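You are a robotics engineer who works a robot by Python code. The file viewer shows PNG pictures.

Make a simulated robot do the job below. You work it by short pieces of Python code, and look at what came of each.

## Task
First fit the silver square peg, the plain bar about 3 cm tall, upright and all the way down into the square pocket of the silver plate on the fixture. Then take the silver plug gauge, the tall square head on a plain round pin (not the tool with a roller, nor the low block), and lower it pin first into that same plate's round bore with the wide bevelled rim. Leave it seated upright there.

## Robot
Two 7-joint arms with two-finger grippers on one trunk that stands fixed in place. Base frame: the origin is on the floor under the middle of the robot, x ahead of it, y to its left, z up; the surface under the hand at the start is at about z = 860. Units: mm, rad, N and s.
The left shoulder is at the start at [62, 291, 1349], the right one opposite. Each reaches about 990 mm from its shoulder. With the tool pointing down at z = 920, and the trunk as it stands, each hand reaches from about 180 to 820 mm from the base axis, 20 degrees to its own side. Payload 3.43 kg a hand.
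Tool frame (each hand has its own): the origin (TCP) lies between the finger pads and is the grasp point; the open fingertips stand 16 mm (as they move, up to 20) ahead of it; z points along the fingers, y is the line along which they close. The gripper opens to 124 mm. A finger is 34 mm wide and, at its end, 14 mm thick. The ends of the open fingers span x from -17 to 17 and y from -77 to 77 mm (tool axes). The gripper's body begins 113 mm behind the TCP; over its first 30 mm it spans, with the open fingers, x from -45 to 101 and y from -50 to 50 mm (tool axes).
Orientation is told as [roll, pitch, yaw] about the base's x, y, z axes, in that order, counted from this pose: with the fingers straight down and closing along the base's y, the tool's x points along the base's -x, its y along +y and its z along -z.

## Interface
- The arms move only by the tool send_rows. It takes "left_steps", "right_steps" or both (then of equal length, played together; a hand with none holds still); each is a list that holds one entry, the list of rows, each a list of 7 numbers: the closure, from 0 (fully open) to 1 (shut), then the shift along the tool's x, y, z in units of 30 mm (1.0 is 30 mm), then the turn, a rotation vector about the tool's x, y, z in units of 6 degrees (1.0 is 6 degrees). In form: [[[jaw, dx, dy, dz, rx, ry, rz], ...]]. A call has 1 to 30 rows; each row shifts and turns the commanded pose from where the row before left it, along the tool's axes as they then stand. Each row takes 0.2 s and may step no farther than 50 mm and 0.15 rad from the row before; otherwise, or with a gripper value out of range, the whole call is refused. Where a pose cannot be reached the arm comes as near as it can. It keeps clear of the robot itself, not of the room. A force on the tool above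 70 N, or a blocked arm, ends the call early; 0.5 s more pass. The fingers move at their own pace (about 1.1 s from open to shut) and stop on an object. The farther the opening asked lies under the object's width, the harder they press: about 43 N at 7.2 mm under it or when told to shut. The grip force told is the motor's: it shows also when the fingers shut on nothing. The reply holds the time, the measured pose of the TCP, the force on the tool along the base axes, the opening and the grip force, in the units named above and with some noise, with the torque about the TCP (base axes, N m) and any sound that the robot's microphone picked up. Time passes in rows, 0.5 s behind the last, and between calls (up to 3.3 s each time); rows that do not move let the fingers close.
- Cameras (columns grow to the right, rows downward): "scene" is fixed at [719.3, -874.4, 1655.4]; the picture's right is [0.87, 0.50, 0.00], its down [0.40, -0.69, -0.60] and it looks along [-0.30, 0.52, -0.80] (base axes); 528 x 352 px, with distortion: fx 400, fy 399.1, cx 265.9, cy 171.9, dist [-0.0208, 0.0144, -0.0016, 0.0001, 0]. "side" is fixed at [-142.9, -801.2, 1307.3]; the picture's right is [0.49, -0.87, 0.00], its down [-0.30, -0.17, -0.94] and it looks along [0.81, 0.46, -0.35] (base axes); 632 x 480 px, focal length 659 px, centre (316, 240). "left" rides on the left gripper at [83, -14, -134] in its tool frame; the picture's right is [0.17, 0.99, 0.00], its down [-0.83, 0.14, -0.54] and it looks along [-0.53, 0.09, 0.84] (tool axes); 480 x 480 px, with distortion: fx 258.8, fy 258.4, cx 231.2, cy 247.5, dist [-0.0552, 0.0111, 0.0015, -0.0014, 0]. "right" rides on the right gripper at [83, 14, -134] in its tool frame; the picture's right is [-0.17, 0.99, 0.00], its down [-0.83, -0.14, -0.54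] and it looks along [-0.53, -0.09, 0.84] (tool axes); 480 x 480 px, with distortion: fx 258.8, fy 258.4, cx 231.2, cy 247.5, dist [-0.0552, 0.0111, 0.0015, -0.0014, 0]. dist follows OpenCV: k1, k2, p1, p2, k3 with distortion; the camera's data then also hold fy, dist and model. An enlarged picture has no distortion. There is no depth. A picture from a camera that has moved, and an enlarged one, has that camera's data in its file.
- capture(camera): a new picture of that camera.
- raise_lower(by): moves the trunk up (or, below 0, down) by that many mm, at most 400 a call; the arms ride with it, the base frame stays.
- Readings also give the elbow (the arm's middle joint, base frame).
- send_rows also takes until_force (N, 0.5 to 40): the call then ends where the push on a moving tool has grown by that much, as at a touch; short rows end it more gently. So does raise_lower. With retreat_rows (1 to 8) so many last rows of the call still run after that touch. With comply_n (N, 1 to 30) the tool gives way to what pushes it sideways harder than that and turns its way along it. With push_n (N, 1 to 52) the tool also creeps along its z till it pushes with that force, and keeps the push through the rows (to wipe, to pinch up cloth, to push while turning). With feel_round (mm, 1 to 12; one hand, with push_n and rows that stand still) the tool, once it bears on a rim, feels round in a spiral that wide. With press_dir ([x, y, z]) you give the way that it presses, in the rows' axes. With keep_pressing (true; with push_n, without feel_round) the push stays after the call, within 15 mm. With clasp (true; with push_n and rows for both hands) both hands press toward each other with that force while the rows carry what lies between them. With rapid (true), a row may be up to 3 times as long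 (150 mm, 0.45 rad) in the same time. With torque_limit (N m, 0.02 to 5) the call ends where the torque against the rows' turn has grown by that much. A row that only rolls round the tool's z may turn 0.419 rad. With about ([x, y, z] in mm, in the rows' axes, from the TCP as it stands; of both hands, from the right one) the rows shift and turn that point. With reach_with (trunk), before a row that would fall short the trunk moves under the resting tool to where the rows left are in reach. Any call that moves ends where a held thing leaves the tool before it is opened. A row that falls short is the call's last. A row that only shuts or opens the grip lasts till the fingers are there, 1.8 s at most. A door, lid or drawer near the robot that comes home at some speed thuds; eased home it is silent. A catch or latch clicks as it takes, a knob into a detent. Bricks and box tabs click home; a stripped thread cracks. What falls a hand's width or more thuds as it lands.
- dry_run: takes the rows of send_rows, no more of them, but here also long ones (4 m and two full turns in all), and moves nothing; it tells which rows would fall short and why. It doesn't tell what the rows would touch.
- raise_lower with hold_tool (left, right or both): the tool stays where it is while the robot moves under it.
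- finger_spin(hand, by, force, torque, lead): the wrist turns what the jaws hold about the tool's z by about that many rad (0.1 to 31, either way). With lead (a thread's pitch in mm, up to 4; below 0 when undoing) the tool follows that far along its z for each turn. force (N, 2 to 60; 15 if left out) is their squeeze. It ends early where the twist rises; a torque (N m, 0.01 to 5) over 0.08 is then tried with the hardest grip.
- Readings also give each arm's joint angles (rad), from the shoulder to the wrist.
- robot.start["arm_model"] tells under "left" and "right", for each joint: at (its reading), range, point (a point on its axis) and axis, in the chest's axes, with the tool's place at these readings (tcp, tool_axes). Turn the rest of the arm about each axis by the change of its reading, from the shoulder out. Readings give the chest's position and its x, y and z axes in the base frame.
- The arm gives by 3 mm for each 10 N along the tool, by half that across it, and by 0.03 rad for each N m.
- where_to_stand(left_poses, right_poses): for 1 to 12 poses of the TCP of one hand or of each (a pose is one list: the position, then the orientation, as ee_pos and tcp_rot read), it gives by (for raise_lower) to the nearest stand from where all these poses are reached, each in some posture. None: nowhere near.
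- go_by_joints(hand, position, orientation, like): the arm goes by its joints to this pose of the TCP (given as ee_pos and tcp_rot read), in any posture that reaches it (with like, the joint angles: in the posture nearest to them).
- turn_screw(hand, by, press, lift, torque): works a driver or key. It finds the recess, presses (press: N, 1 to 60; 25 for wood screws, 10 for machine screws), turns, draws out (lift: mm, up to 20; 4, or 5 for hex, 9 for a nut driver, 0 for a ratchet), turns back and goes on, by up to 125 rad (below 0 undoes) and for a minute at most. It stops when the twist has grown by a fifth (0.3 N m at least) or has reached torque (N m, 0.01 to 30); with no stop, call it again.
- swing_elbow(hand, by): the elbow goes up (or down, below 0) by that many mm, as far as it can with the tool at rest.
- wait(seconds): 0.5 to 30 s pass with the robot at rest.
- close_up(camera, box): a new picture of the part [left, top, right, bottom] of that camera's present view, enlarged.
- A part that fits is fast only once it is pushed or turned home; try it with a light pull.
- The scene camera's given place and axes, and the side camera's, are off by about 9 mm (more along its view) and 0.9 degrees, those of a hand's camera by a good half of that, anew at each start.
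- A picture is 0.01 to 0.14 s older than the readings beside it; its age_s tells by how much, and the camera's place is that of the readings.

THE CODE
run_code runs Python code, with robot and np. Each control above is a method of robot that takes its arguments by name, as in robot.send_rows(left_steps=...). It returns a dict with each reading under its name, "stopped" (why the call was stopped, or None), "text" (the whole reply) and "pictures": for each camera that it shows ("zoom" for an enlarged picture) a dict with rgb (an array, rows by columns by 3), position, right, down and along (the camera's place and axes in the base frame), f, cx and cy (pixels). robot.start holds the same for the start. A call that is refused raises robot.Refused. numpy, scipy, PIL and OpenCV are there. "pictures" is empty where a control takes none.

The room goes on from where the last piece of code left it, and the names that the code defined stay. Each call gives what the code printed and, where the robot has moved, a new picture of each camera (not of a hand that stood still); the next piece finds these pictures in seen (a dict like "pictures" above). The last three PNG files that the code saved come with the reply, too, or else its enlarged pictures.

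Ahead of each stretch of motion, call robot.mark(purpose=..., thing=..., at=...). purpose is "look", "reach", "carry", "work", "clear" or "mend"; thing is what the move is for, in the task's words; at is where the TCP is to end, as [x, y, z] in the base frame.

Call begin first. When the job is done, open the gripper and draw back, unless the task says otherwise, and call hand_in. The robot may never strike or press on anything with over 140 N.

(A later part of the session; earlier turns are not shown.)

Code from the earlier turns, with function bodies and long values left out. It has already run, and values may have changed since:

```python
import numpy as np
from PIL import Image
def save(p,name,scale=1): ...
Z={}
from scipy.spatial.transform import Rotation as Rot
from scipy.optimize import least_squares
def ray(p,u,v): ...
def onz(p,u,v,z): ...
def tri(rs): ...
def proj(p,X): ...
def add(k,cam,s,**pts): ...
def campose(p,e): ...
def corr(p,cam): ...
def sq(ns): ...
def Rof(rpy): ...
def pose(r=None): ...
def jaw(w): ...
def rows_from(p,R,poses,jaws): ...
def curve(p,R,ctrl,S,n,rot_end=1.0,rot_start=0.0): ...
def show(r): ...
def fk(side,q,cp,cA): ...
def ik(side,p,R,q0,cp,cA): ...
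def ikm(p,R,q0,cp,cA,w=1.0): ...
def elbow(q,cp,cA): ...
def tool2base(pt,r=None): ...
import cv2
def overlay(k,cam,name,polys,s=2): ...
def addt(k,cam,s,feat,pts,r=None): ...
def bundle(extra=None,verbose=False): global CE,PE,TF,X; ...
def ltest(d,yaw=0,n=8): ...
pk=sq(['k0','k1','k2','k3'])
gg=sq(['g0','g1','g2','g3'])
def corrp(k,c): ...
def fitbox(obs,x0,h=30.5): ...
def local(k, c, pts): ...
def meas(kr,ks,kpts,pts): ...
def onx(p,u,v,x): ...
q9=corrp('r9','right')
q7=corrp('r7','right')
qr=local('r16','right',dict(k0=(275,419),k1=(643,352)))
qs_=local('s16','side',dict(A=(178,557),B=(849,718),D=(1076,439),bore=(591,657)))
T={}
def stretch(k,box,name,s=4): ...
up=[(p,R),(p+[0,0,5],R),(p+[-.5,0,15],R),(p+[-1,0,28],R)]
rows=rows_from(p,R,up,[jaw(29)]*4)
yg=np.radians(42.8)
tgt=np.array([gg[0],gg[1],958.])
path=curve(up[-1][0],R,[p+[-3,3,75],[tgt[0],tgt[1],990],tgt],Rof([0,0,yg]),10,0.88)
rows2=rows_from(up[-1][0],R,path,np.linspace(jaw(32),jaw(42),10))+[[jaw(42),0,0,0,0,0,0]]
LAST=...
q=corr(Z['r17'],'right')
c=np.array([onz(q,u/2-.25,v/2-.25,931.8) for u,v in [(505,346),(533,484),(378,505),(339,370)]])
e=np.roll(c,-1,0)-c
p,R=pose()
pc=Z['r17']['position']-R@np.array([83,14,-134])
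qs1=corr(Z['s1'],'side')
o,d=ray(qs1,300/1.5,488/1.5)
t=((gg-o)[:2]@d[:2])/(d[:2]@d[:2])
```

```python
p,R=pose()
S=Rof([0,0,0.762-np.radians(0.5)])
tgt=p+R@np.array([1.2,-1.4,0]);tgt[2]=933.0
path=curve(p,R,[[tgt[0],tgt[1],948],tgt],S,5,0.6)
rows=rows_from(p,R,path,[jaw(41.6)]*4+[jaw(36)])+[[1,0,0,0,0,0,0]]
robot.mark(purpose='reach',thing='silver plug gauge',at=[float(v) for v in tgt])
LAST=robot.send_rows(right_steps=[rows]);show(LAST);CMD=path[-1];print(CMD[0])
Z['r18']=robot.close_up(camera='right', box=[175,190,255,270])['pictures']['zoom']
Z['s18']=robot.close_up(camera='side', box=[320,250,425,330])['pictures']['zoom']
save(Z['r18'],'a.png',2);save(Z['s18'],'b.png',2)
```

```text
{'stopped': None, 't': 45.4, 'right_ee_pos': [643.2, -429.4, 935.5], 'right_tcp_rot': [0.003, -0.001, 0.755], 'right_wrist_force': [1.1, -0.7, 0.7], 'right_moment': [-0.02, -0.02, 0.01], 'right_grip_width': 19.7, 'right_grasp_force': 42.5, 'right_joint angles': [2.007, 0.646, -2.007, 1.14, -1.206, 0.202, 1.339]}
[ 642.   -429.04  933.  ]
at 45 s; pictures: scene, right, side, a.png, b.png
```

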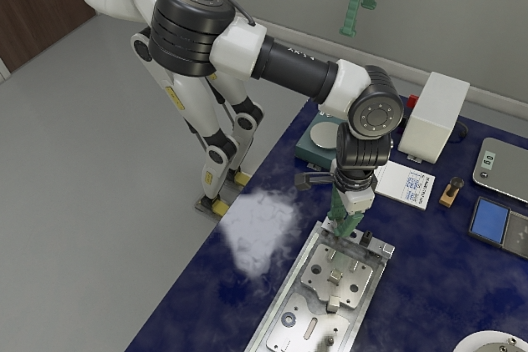

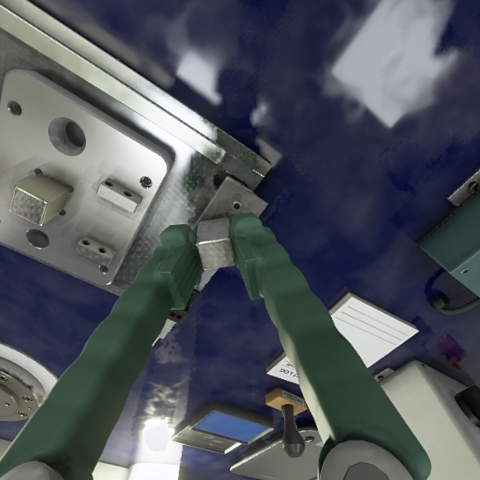

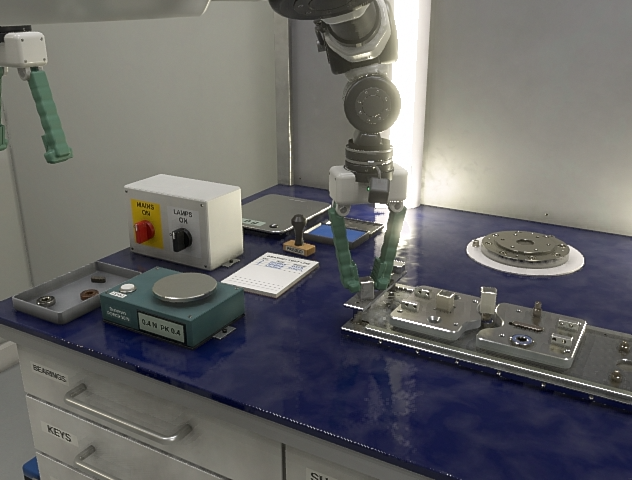

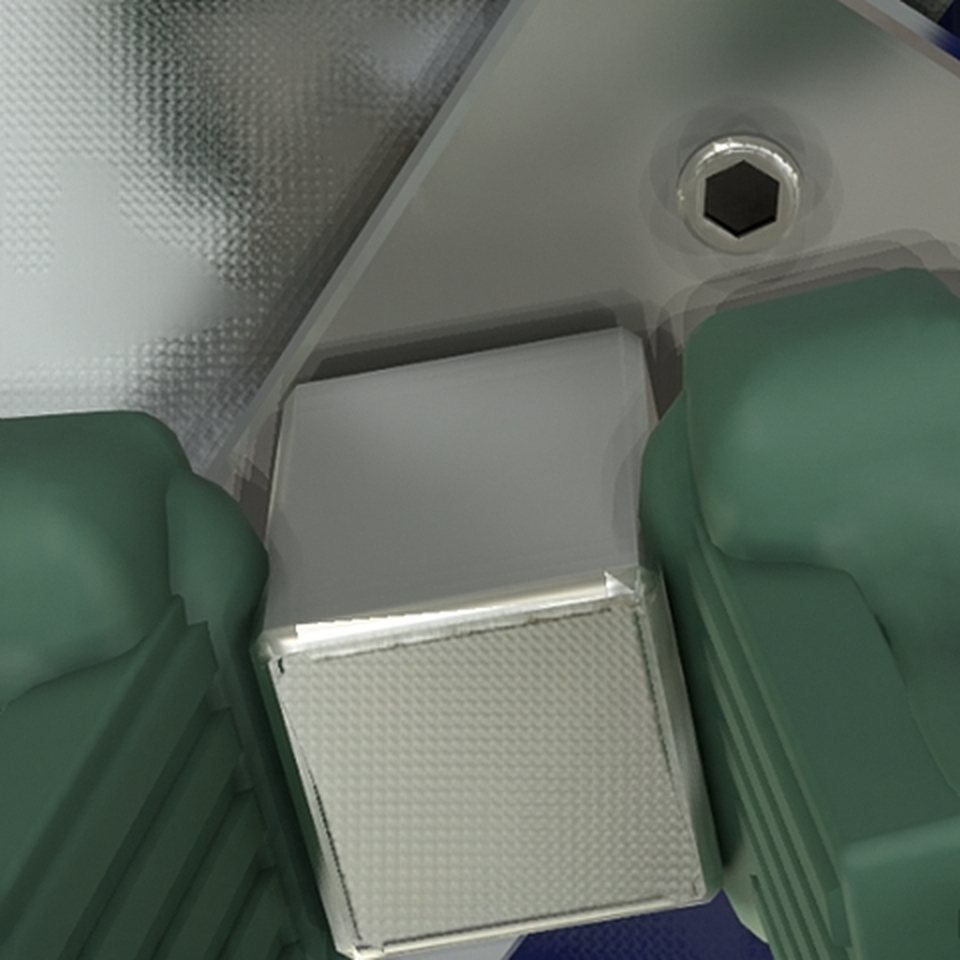

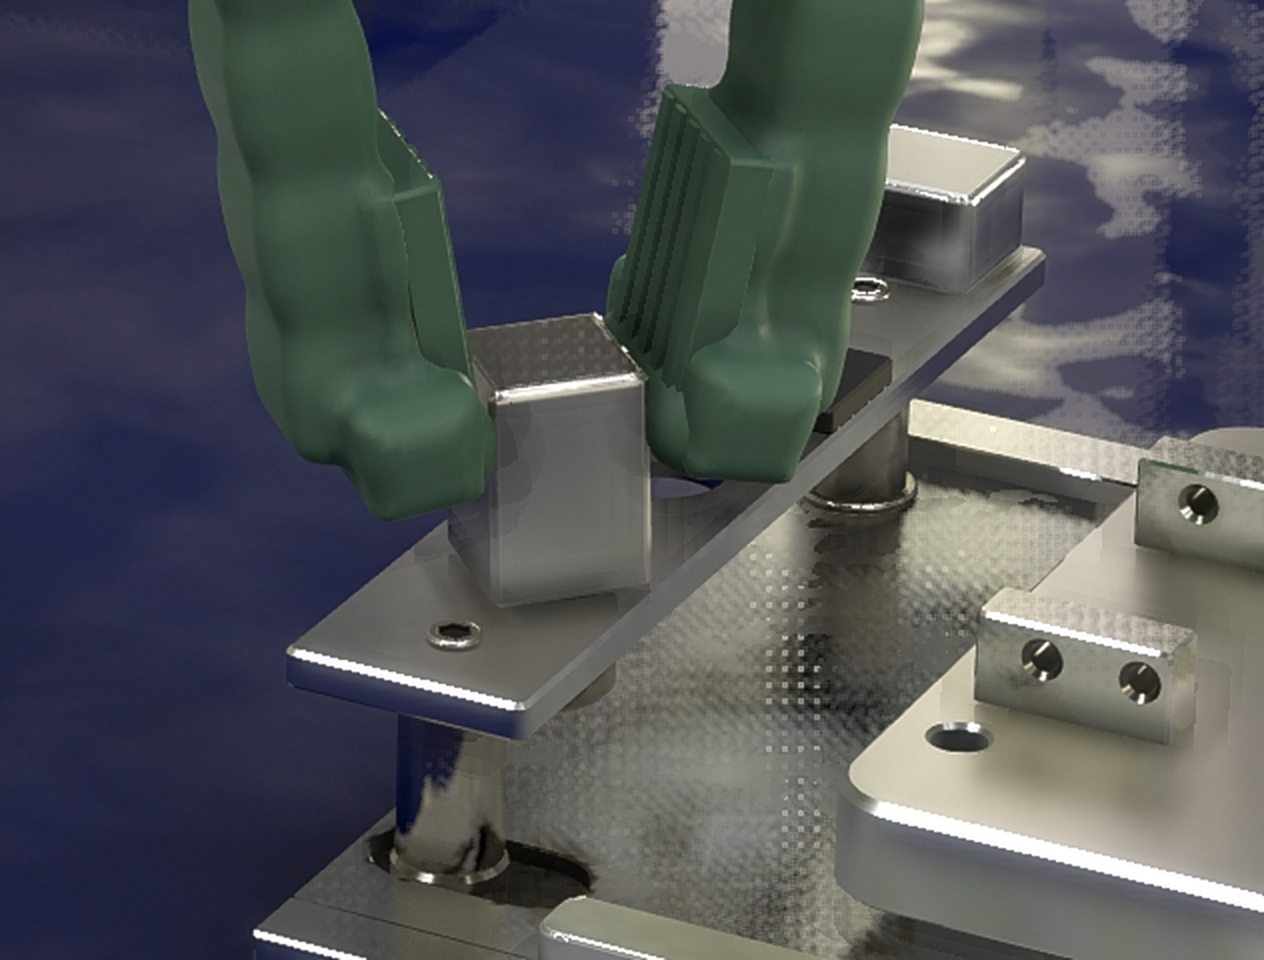

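```python
def local2(k,c,pts):
    q=corr(Z[k],c)
    d=np.mean([X[n]-onz(q,u/2-.25,v/2-.25,X[n][2]) for n,(u,v) in pts.items()],0)
    q['position']=q['position']+d;print('cam shift',d);return q
qr=local2('r18','right',dict(S1=(741,199)))
qs_=local2('s18','side',dict(S1=(454,634),A=(959,737)))
def fitbox2(obs,x0,yaw,h=26.7):
    loc={'t0':(-1,1,0),'t1':(1,1,0),'t2':(1,-1,0),'t3':(-1,-1,0),'v0':(-1,1,-1),'v1':(1,1,-1),'v2':(1,-1,-1),'v3':(-1,-1,-1)}
    Y=Rot.from_euler('z',yaw)
    def pt(x,n):
        l=np.array(loc[n])*[x[6],x[6],x[7]];return x[:3]+(Y*Rot.from_rotvec(x[3:6])).apply(l)
    def f(x): return np.concatenate([proj(q,pt(x,n))-[u/2-.25,v/2-.25] for q,n,(u,v) in obs])
    s=least_squares(f,np.r_[x0,0,0,0,9.4,h]);x=s.x
    print('top',x[:3],'rot deg (yawed axes)',np.degrees(x[3:6]),'half,h',x[6:],'res',np.abs(s.fun).max())
    b=np.mean([pt(x,n) for n in ['v0','v1','v2','v3']],0);print('bottom',b);return x,b
xg,bg=fitbox2([(qr,'t0',(650,570)),(qr,'t3',(255,641)),(qr,'t1',(714,895)),(qr,'t2',(343,957)),(qr,'v0',(630,332)),(qr,'v3',(290,390)),
 (qs_,'t0',(494,405)),(qs_,'t3',(646,382)),(qs_,'t2',(600,314)),(qs_,'v0',(502,605)),(qs_,'v3',(650,585))],gg,0.755)
```

```text
cam shift [0.26 0.53 0.  ]
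cam shift [ 0.  -0.1  0. ]
top [ 642.14 -427.59  931.91] rot deg (yawed axes) [-2.42 -0.48 -0.63] half,h [ 9.48 26.85] res 2.9567385634178436
bottom [ 643.08 -428.27  905.09]
at 45 s; pictures: none, as the robot has not moved
```

```python
p,R=pose()
Y=Rot.from_euler('z',0.755).as_matrix()
fix=Y@Rot.from_rotvec(np.radians([2.6,0,0])).as_matrix()@Y.T
piv=np.array([643.2,-428.4,902.])          # pin's axis at the rack
pt_tool=R.T@(piv-p)
poses=[]
for dz,a in [(3,.4),(9,.8),(18,1),(29,1)]:
    Ri=Rot.from_rotvec(Rot.from_matrix(fix).as_rotvec()*a).as_matrix()@R
    poses.append((piv+[0,0,dz]-Ri@pt_tool,Ri))
S=Rot.from_euler('z',-0.755).as_matrix()@poses[-1][1]
bore=X['bore']
tgt=np.array([bore[0],bore[1],902+17.])-S@pt_tool
p1=poses[-1][0]
poses+=curve(p1,poses[-1][1],[p1+[0,-5,22],[tgt[0],tgt[1],985],tgt],S,9,0.85)
# the commanded pose is the planned one; keep its sideways place, step from there
rows=rows_from(p,R,poses,[1]*len(poses))+[[1,0,0,0,0,0,0]]*2
print(np.array([a for a,b in poses]),np.abs(np.array(rows)).max(0))
d=robot.dry_run(right_steps=[rows])['text'];print(d)
if 'every row' in d:
    robot.mark(purpose='carry',thing='silver plug gauge',at=[float(tgt[0]),float(tgt[1]),927])
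    LAST=robot.send_rows(right_steps=[rows]);show(LAST);CMD=poses[-1];print(CMD[0])
    Z['r19']=robot.close_up(camera='right', box=[155,165,275,285])['pictures']['zoom']
    Z['s19']=robot.close_up(camera='side', box=[385,265,490,345])['pictures']['zoom']
    save(Z['r19'],'a.png',2);save(Z['s19'],'b.png',2)
```

```text
[[ 643.62 -429.84  938.48]
 [ 644.03 -430.29  944.45]
 [ 644.24 -430.51  953.43]
 [ 644.24 -430.51  964.43]
 [ 644.1  -434.74  970.37]
 [ 643.63 -445.52  975.45]
 [ 642.93 -460.44  978.38]
 [ 642.11 -477.58  979.19]
 [ 641.25 -495.35  977.86]
 [ 640.43 -512.11  974.23]
 [ 639.75 -525.98  968.04]
 [ 639.34 -534.28  959.57]
 [ 639.25 -536.07  952.43]] [1.   0.31 0.54 0.37 0.17 0.06 1.24]
every row is in reach
{'stopped': None, 't': 48.5, 'right_ee_pos': [639.4, -536.0, 950.6], 'right_tcp_rot': [0.046, -0.004, -0.001], 'right_wrist_force': [-0.4, 1.3, -0.2], 'right_moment': [-0.01, -0.01, -0.01], 'right_grip_width': 19.7, 'right_grasp_force': 42.9, 'right_joint angles': [1.962, 0.742, -1.918, 0.885, -1.285, 0.264, 1.747]}
[ 639.25 -536.07  952.43]
at 49 s; pictures: scene, right, side, a.png, b.png
```

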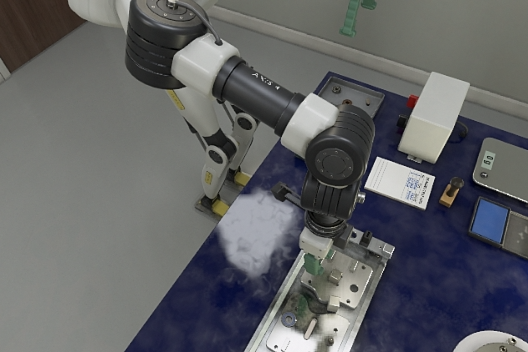

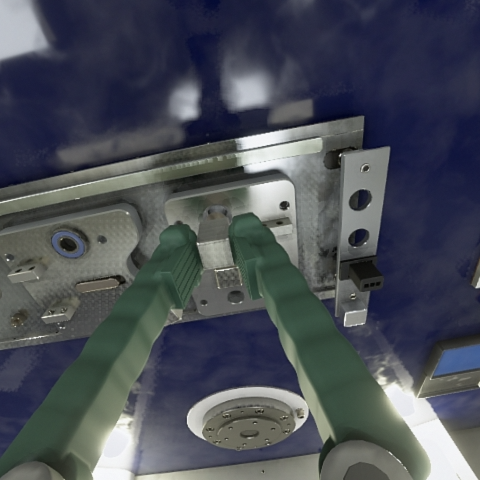

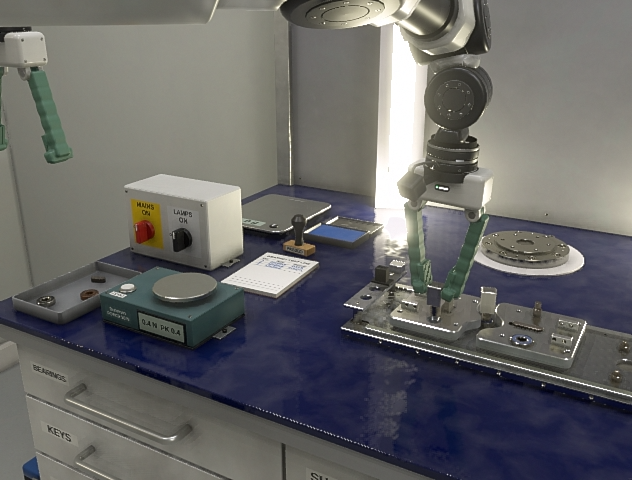

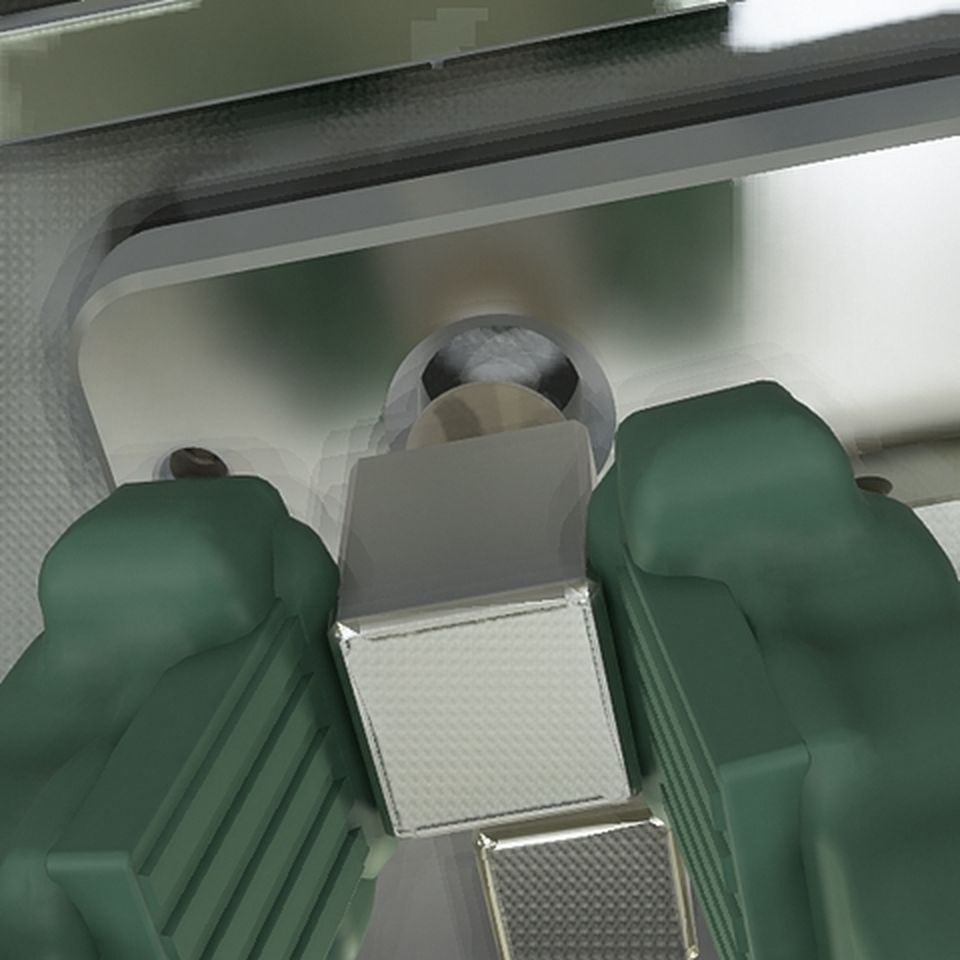

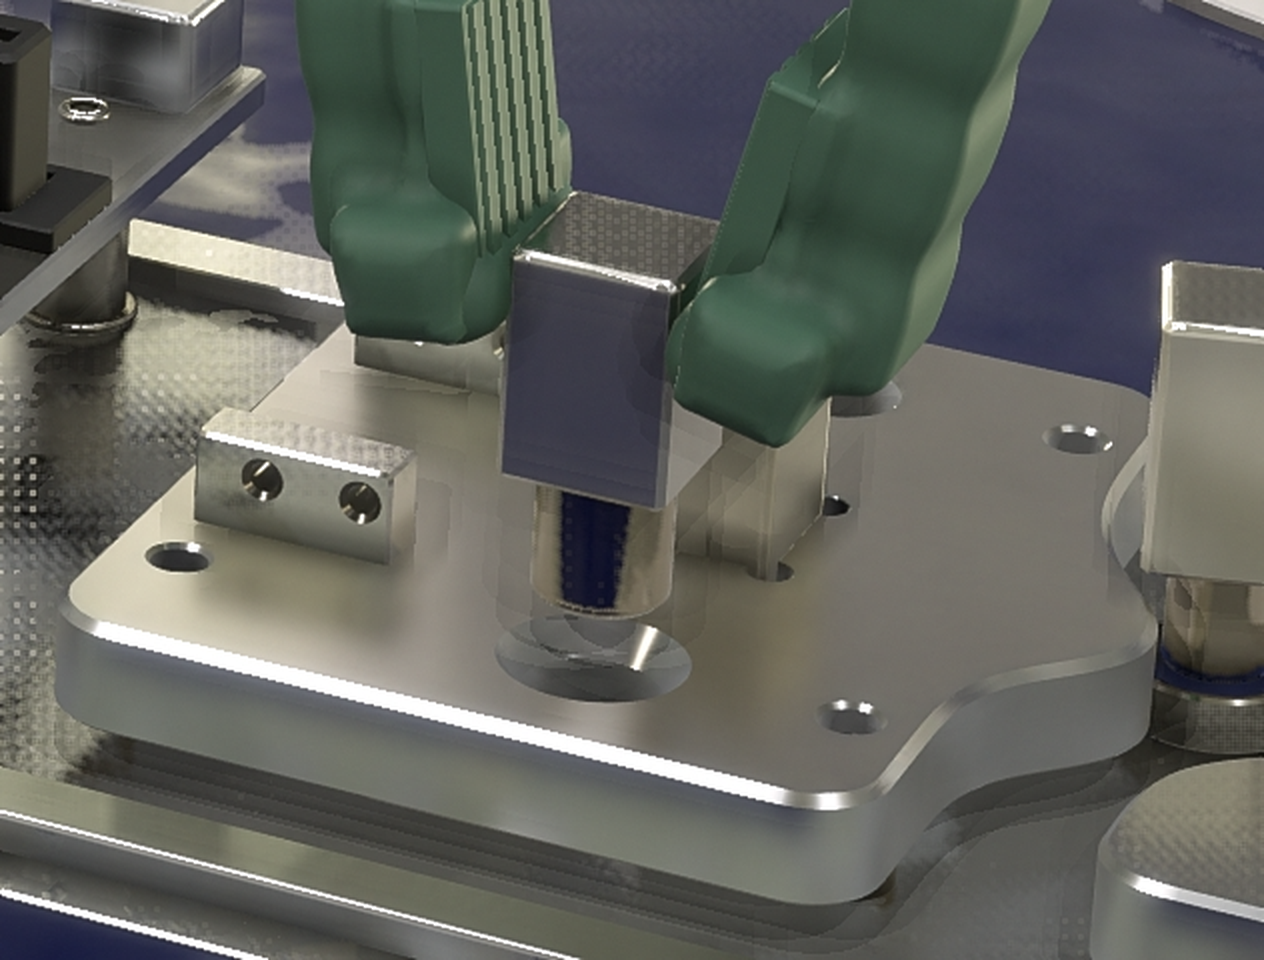

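```python
qs_=local2('s19','side',dict(A=(179,557),B=(852,717),D=(1078,439),bore=(594,657)))
qr=corr(Z['r19'],'right')
# centre of the bore's rim from points on its outline
rim=np.array([onz(qr,u/2-.25,v/2-.25,pk[2]) for u,v in [(385,415),(400,368),(440,328),(497,313),(555,328),(597,368),(615,425)]])
s=least_squares(lambda x:np.linalg.norm(rim[:,:2]-x,axis=1)-10.95,X['bore'][:2]);print(s.x,s.fun)
qr['position']=qr['position']+np.r_[X['bore'][:2]-s.x,0]
xg,bg=fitbox2([(qr,'t0',(594,582)),(qr,'t3',(332,627)),(qr,'t1',(637,794)),(qr,'t2',(394,837)),(qr,'v0',(583,422)),(qr,'v3',(355,461)),
 (qs_,'t0',(513,258)),(qs_,'t3',(674,293)),(qs_,'t1',(574,191)),(qs_,'v0',(501,472)),(qs_,'v3',(659,509))],[640,-534,947],0)
ax=(bg-xg[:3]);ax/=np.linalg.norm(ax)
tip=bg+ax*15.5
print('tip - bore',tip-X['bore'])
th=np.linspace(0,2*np.pi,40)
circ=lambda c,r:np.stack([c[0]+r*np.cos(th),c[1]+r*np.sin(th),c[2]+0*th],1)
Z['tmp']=dict(qs_);Z['tmp2']=dict(qr)
def ov(q,name,polys,s=2):
    im=np.array(Image.fromarray(q['rgb']).resize((q['rgb'].shape[1]*s,q['rgb'].shape[0]*s),Image.LANCZOS))
    for pl,col in polys:
        uv=(proj(q,np.array(pl))+.5)*s-.5
        cv2.polylines(im,[np.round(uv*16).astype(np.int32)],True,col,1,cv2.LINE_AA,4)
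    Image.fromarray(im).save(name)
pol=[(circ(tip,7.8),(255,0,0)),(circ(X['bore'],10.95),(0,255,0)),(circ(np.r_[X['bore'][:2],tip[2]],7.8),(255,255,0))]
ov(qs_,'a.png',pol);ov(qr,'b.png',pol)
```

```text
cam shift [ 0.17 -0.    0.  ]
[ 641.02 -533.88] [-0.02 -0.1   0.09  0.12 -0.04 -0.19  0.13]
top [ 638.75 -534.72  948.14] rot deg (yawed axes) [ 0.46 -0.56 -0.35] half,h [ 9.5  26.69] res 1.6963111736511962
bottom [ 639.01 -534.5   921.45]
tip - bore [-0.78 -0.56 10.07]
at 49 s; pictures: a.png, b.png
```

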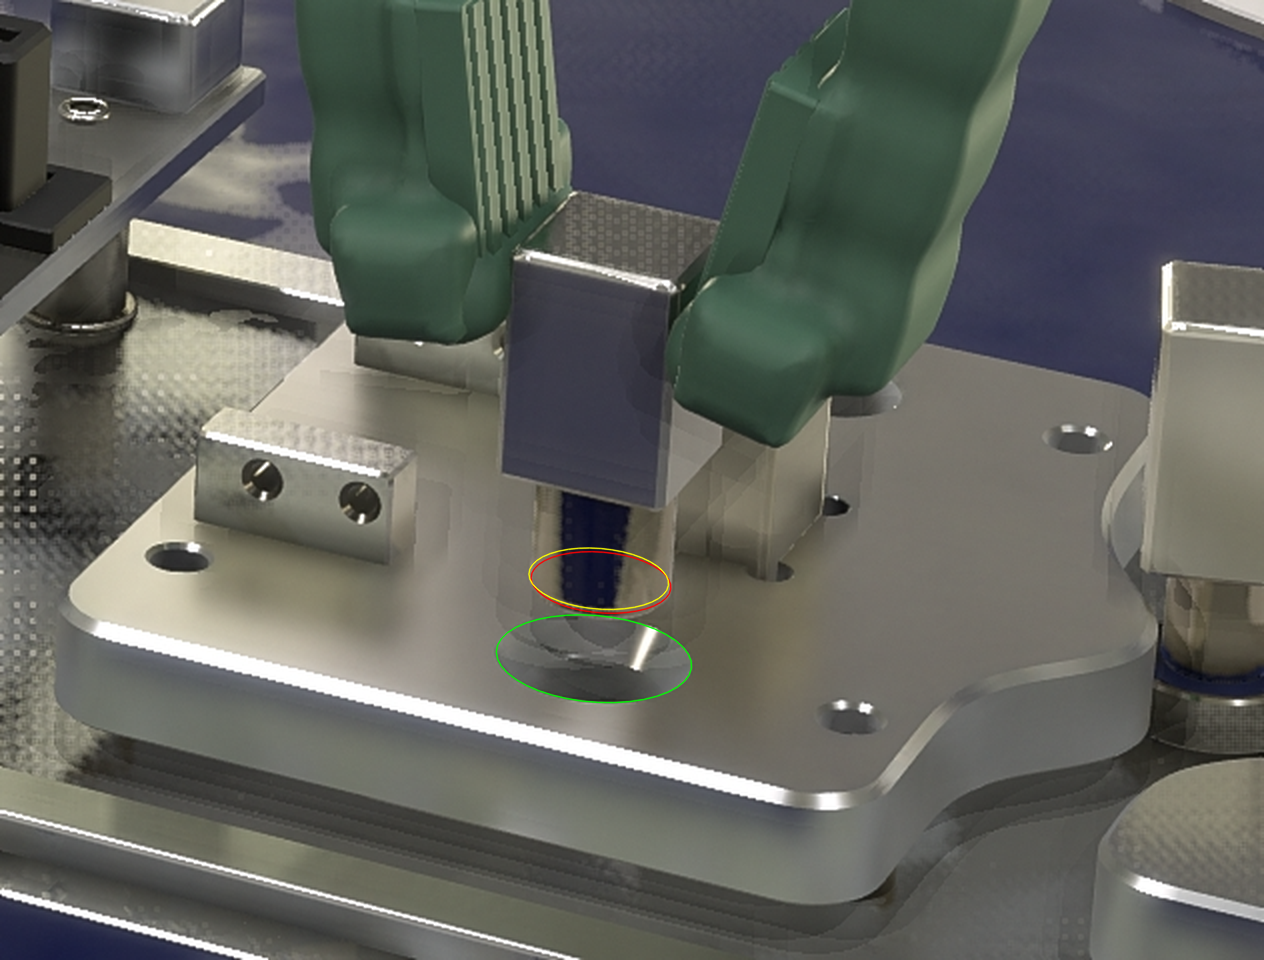

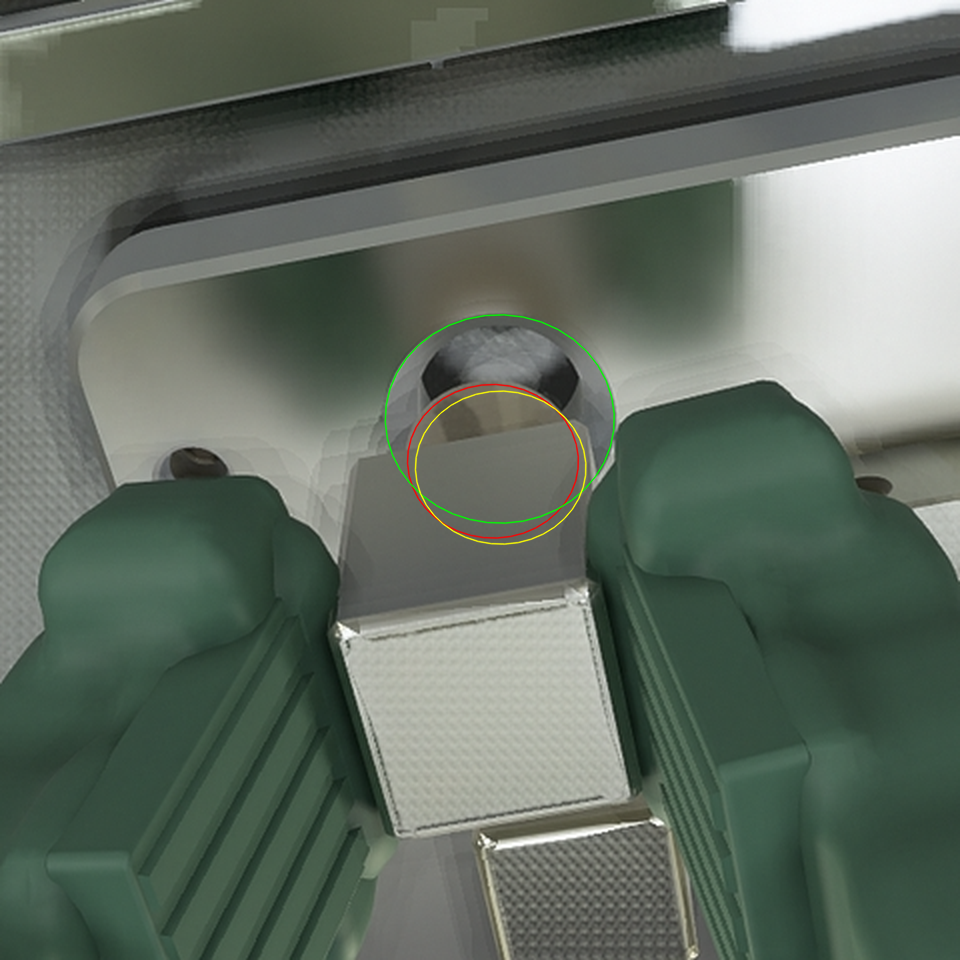

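```python
p,R=CMD
S=Rot.from_rotvec(np.radians([-0.3,0,0])).as_matrix()@R
path=[(p+np.array([0.1,0.9*min(1,dz/7),-dz]),S) for dz in [3.5,8,12,15,18,21,23.5,25.5,27.5,29.5,31.5]]
rows=rows_from(p,R,path,[1]*len(path))
robot.mark(purpose='carry',thing='silver plug gauge',at=[640,-535,926])
LAST=robot.send_rows(right_steps=[rows],until_force=10);show(LAST)
Z['r20']=robot.close_up(camera='right', box=[155,165,275,285])['pictures']['zoom']
Z['s20']=robot.close_up(camera='side', box=[385,265,490,345])['pictures']['zoom']
save(Z['r20'],'a.png',2);save(Z['s20'],'b.png',2)
```

```text
{'stopped': "stopped in row 11 (right hand): the force on the tool changed by as much as was asked; the commanded pose now lies on the row's line, as far along as the tool got", 't': 51.3, 'right_ee_pos': [639.3, -536.0, 926.2], 'right_tcp_rot': [0.046, -0.007, -0.001], 'right_wrist_force': [-0.2, -0.2, -0.1], 'right_moment': [-0.06, -0.01, 0.01], 'right_grip_width': 19.7, 'right_grasp_force': 43.3, 'right_joint angles': [1.913, 0.73, -1.908, 0.857, -1.246, 0.253, 1.744]}
at 51 s; pictures: scene, right, side, a.png, b.png
```

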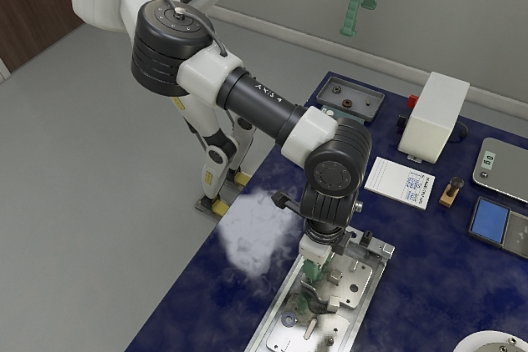

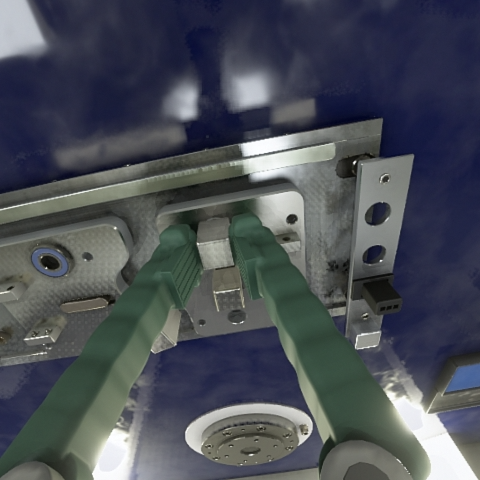

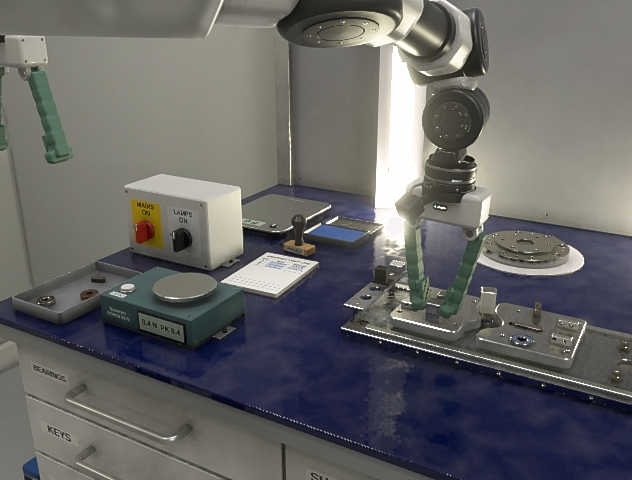

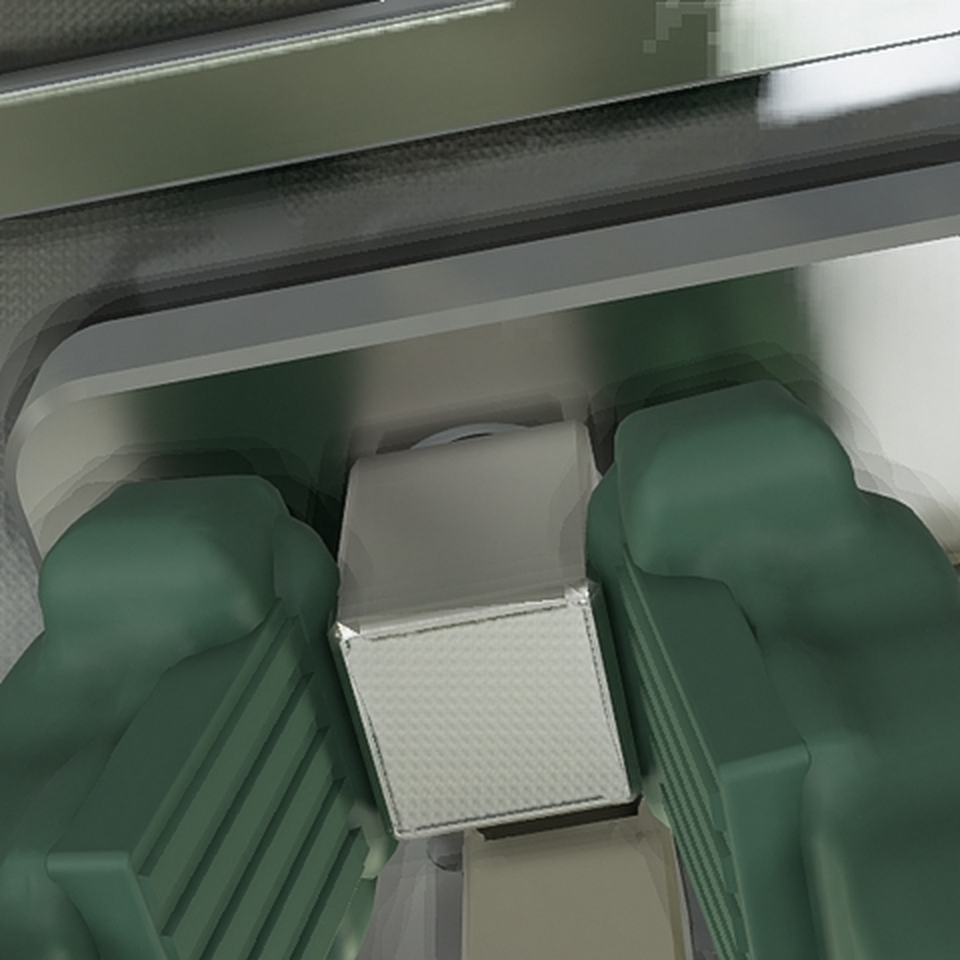

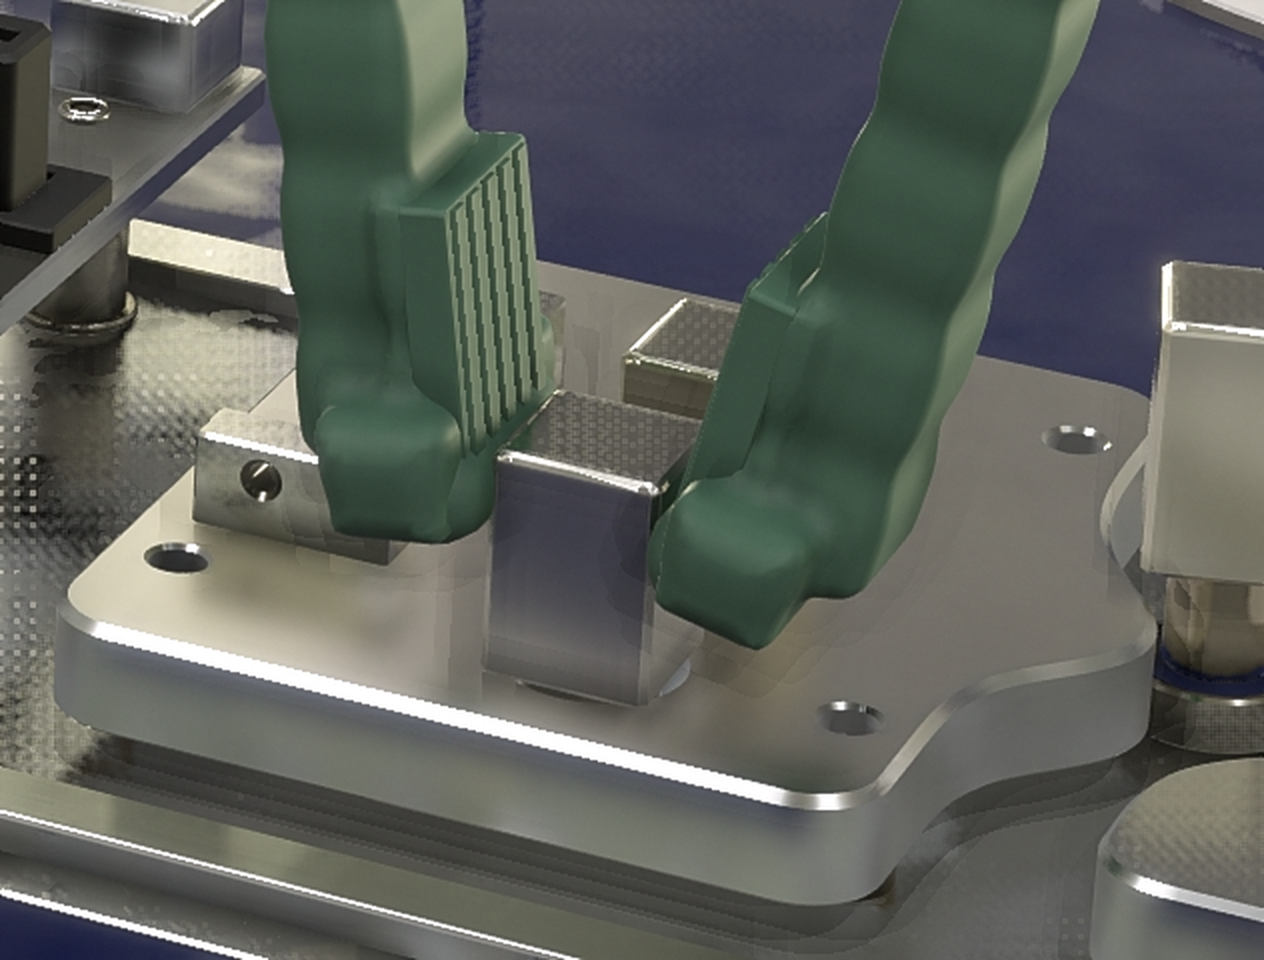

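```python
p,R=pose()
end=p+np.array([-70,0,130.])
robot.mark(purpose='clear',thing='silver plug gauge',at=[float(v) for v in end])
LAST=robot.send_rows(right_steps=[[[jaw(30),0,0,0,0,0,0]]]);show(LAST)
if LAST['right_grip_width']>26:
    up=[(p+[0,0,5],R),(p+[0,0,15],R),(p+[0,0,29],R)]
    path=up+curve(up[-1][0],R,[p+[0,0,90],end],Rof([0,0,0]),7)
    rows=rows_from(p,R,path,[jaw(30)]*3+[jaw(w) for w in [36,55,78,100,124,124,124]])
    LAST=robot.send_rows(right_steps=[rows]);print(LAST['text'])
Z['r21']=robot.close_up(camera='right', box=[165,165,305,305])['pictures']['zoom']
Z['s21']=robot.close_up(camera='side', box=[385,265,490,345])['pictures']['zoom']
Z['c21']=robot.close_up(camera='scene', box=[290,210,410,320])['pictures']['zoom']
save(Z['r21'],'a.png',2);save(Z['s21'],'b.png',2);save(Z['c21'],'c.png',2)
```

```text
{'stopped': None, 't': 52.4, 'right_ee_pos': [639.3, -533.5, 926.2], 'right_tcp_rot': [0.041, -0.001, -0.001], 'right_wrist_force': [-0.2, -0.3, -0.7], 'right_moment': [0.03, 0.0, -0.01], 'right_grip_width': 30.0, 'right_grasp_force': 0.1, 'right_joint angles': [1.911, 0.723, -1.911, 0.852, -1.253, 0.251, 1.744]}
t: 54.9
left_ee_pos: [467.2, 38.0, 1104.3]
left_tcp_rot: [0.001, 0.001, 0.0]
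left_wrist_force: [-0.1, -0.2, 0.5]
left_moment: [0.0, 0.01, -0.01]
left_grip_width: 123.8
left_grasp_force: 0.1
left_joint angles: [2.546, 0.059, -2.072, 1.864, -0.967, 0.431, -2.925]
left_elbow: [391.0, 286.2, 1549.3]
right_ee_pos: [568.0, -533.0, 1056.5]
right_tcp_rot: [-0.004, 0.004, -0.003]
right_wrist_force: [-0.3, 0.4, 0.0]
right_moment: [-0.04, -0.01, -0.02]
right_grip_width: 123.6
right_grasp_force: 0.0
right_joint angles: [2.339, 0.944, -2.122, 1.417, -1.37, 0.248, 2.012]
right_elbow: [295.9, -586.3, 1426.9]
right joints allow a turn about the tool's z of: [1.047, -5.061]
trunk travel left (down, up): [-502.0, 89.0]
chest position: [43.4, 0.1, 1358.2]
chest axes: [[0.9242, -0.0001, -0.382], [0.0001, 1.0, 0.0], [0.382, 0.0, 0.9242]]
stops so far: 2
at 55 s; pictures: scene, right, side, a.png, b.png, c.png
```

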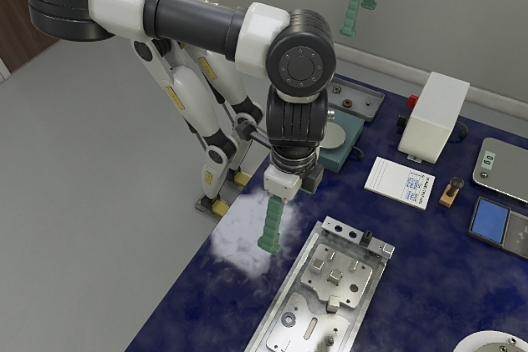

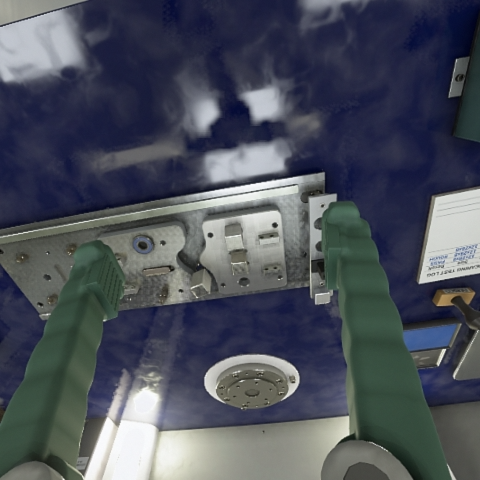

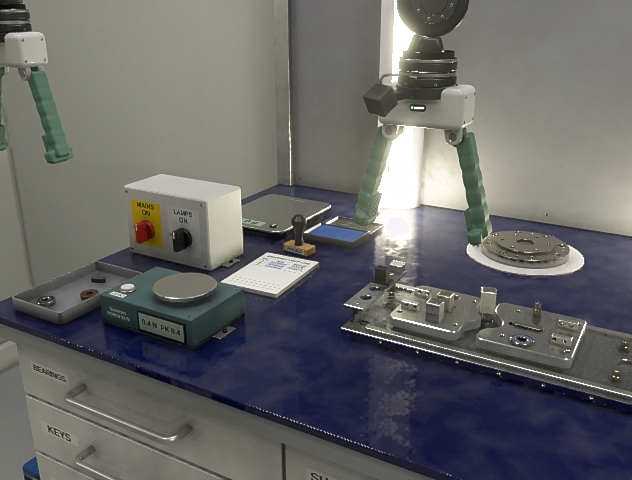

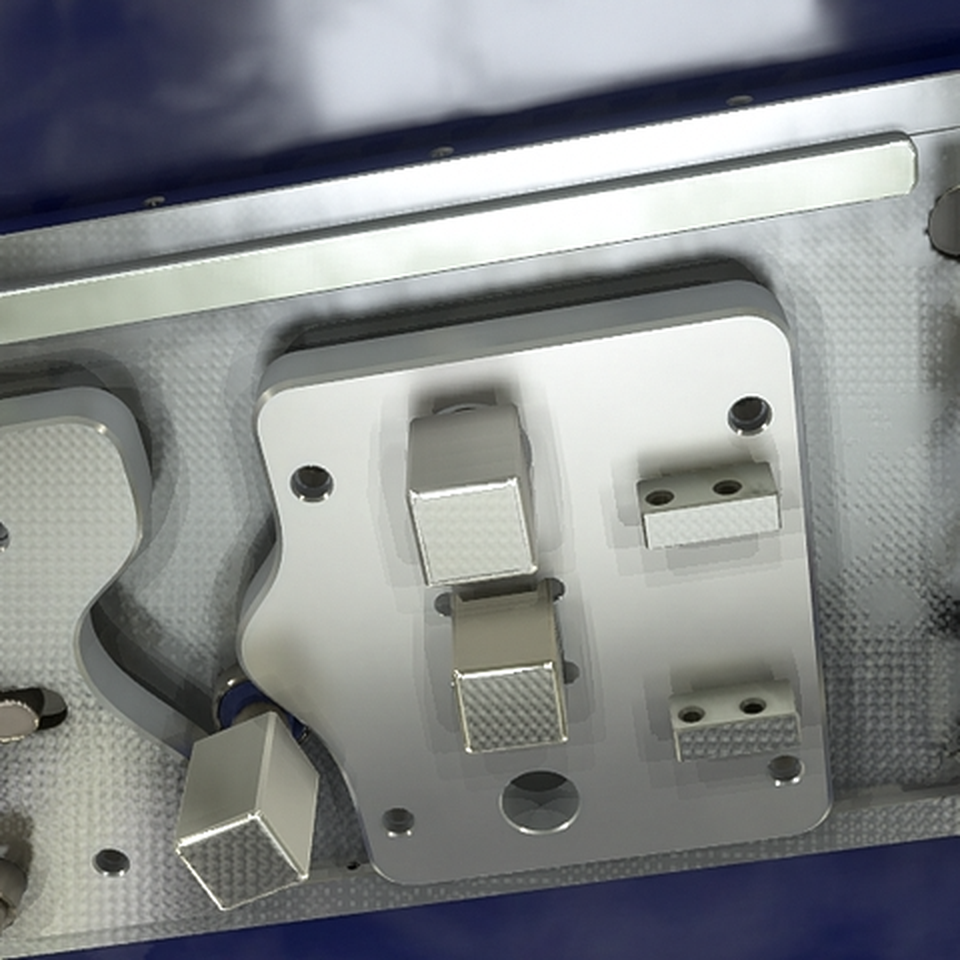

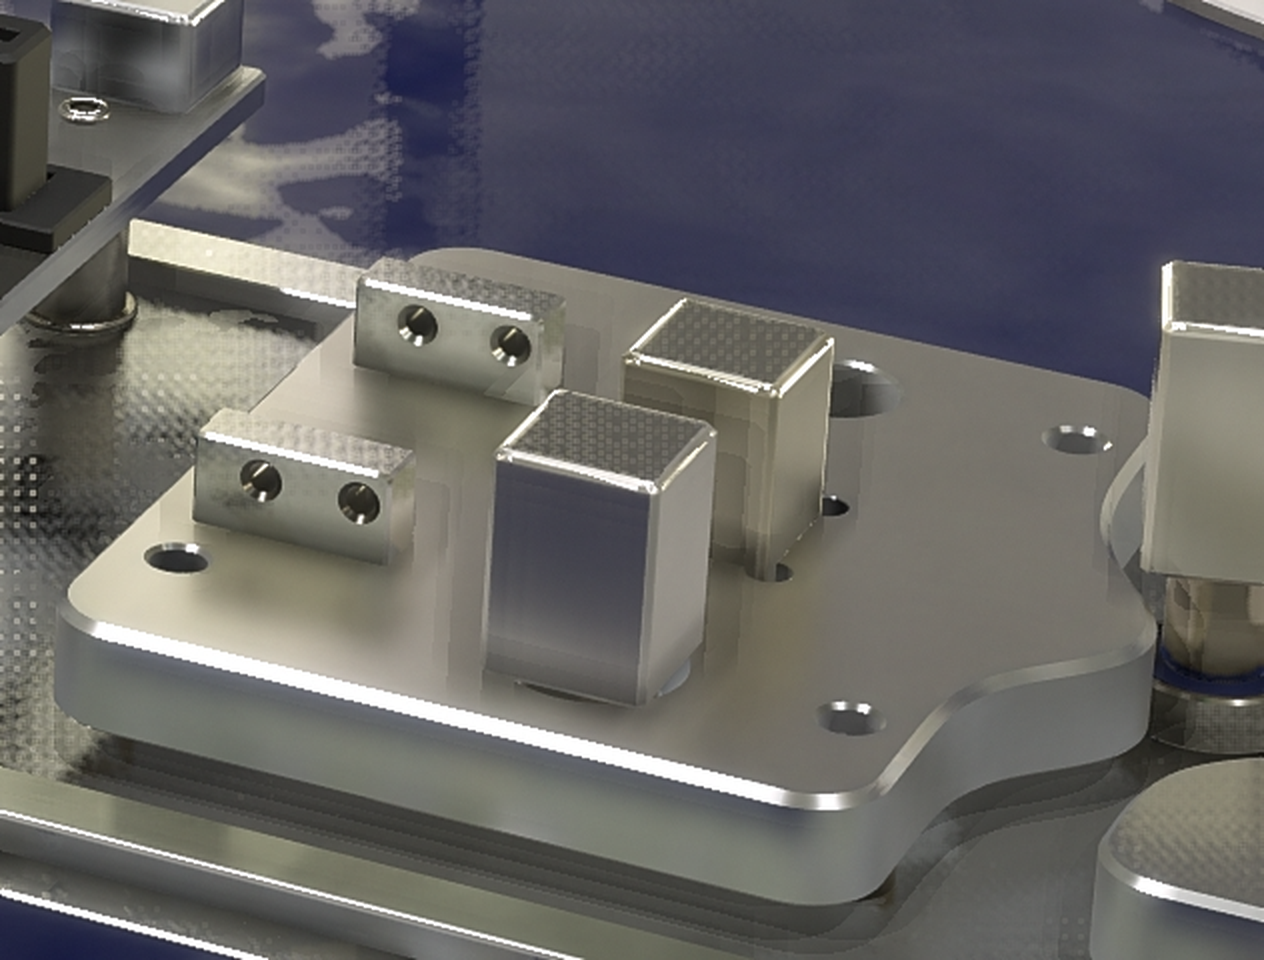

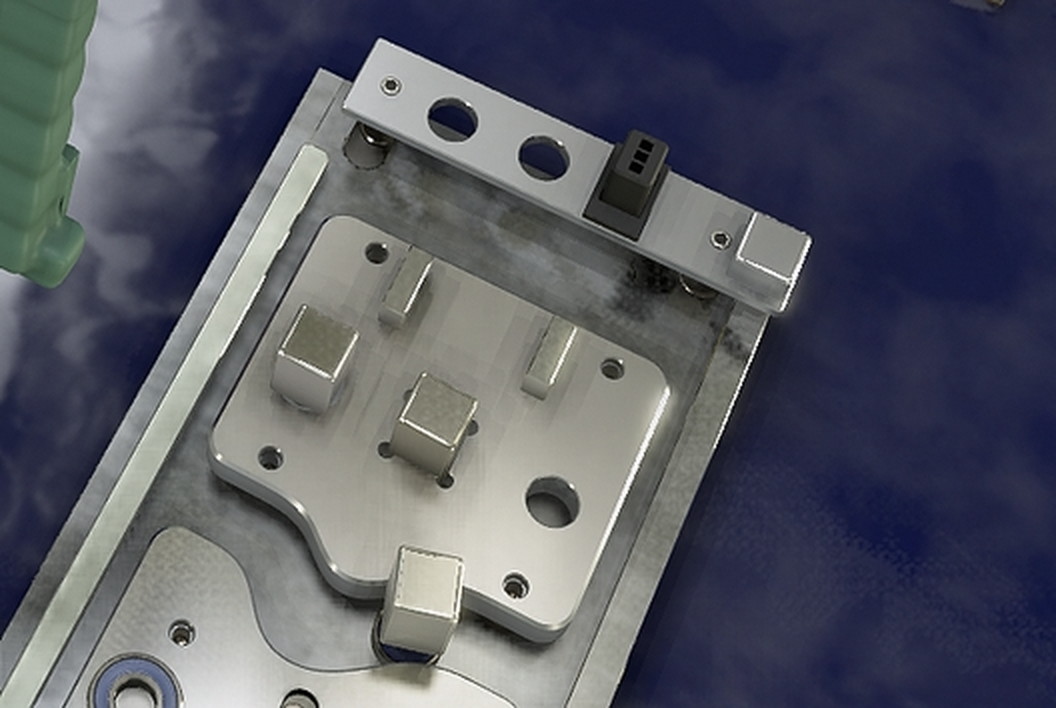

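Request:
hand_in()

```text
Handed in.
```

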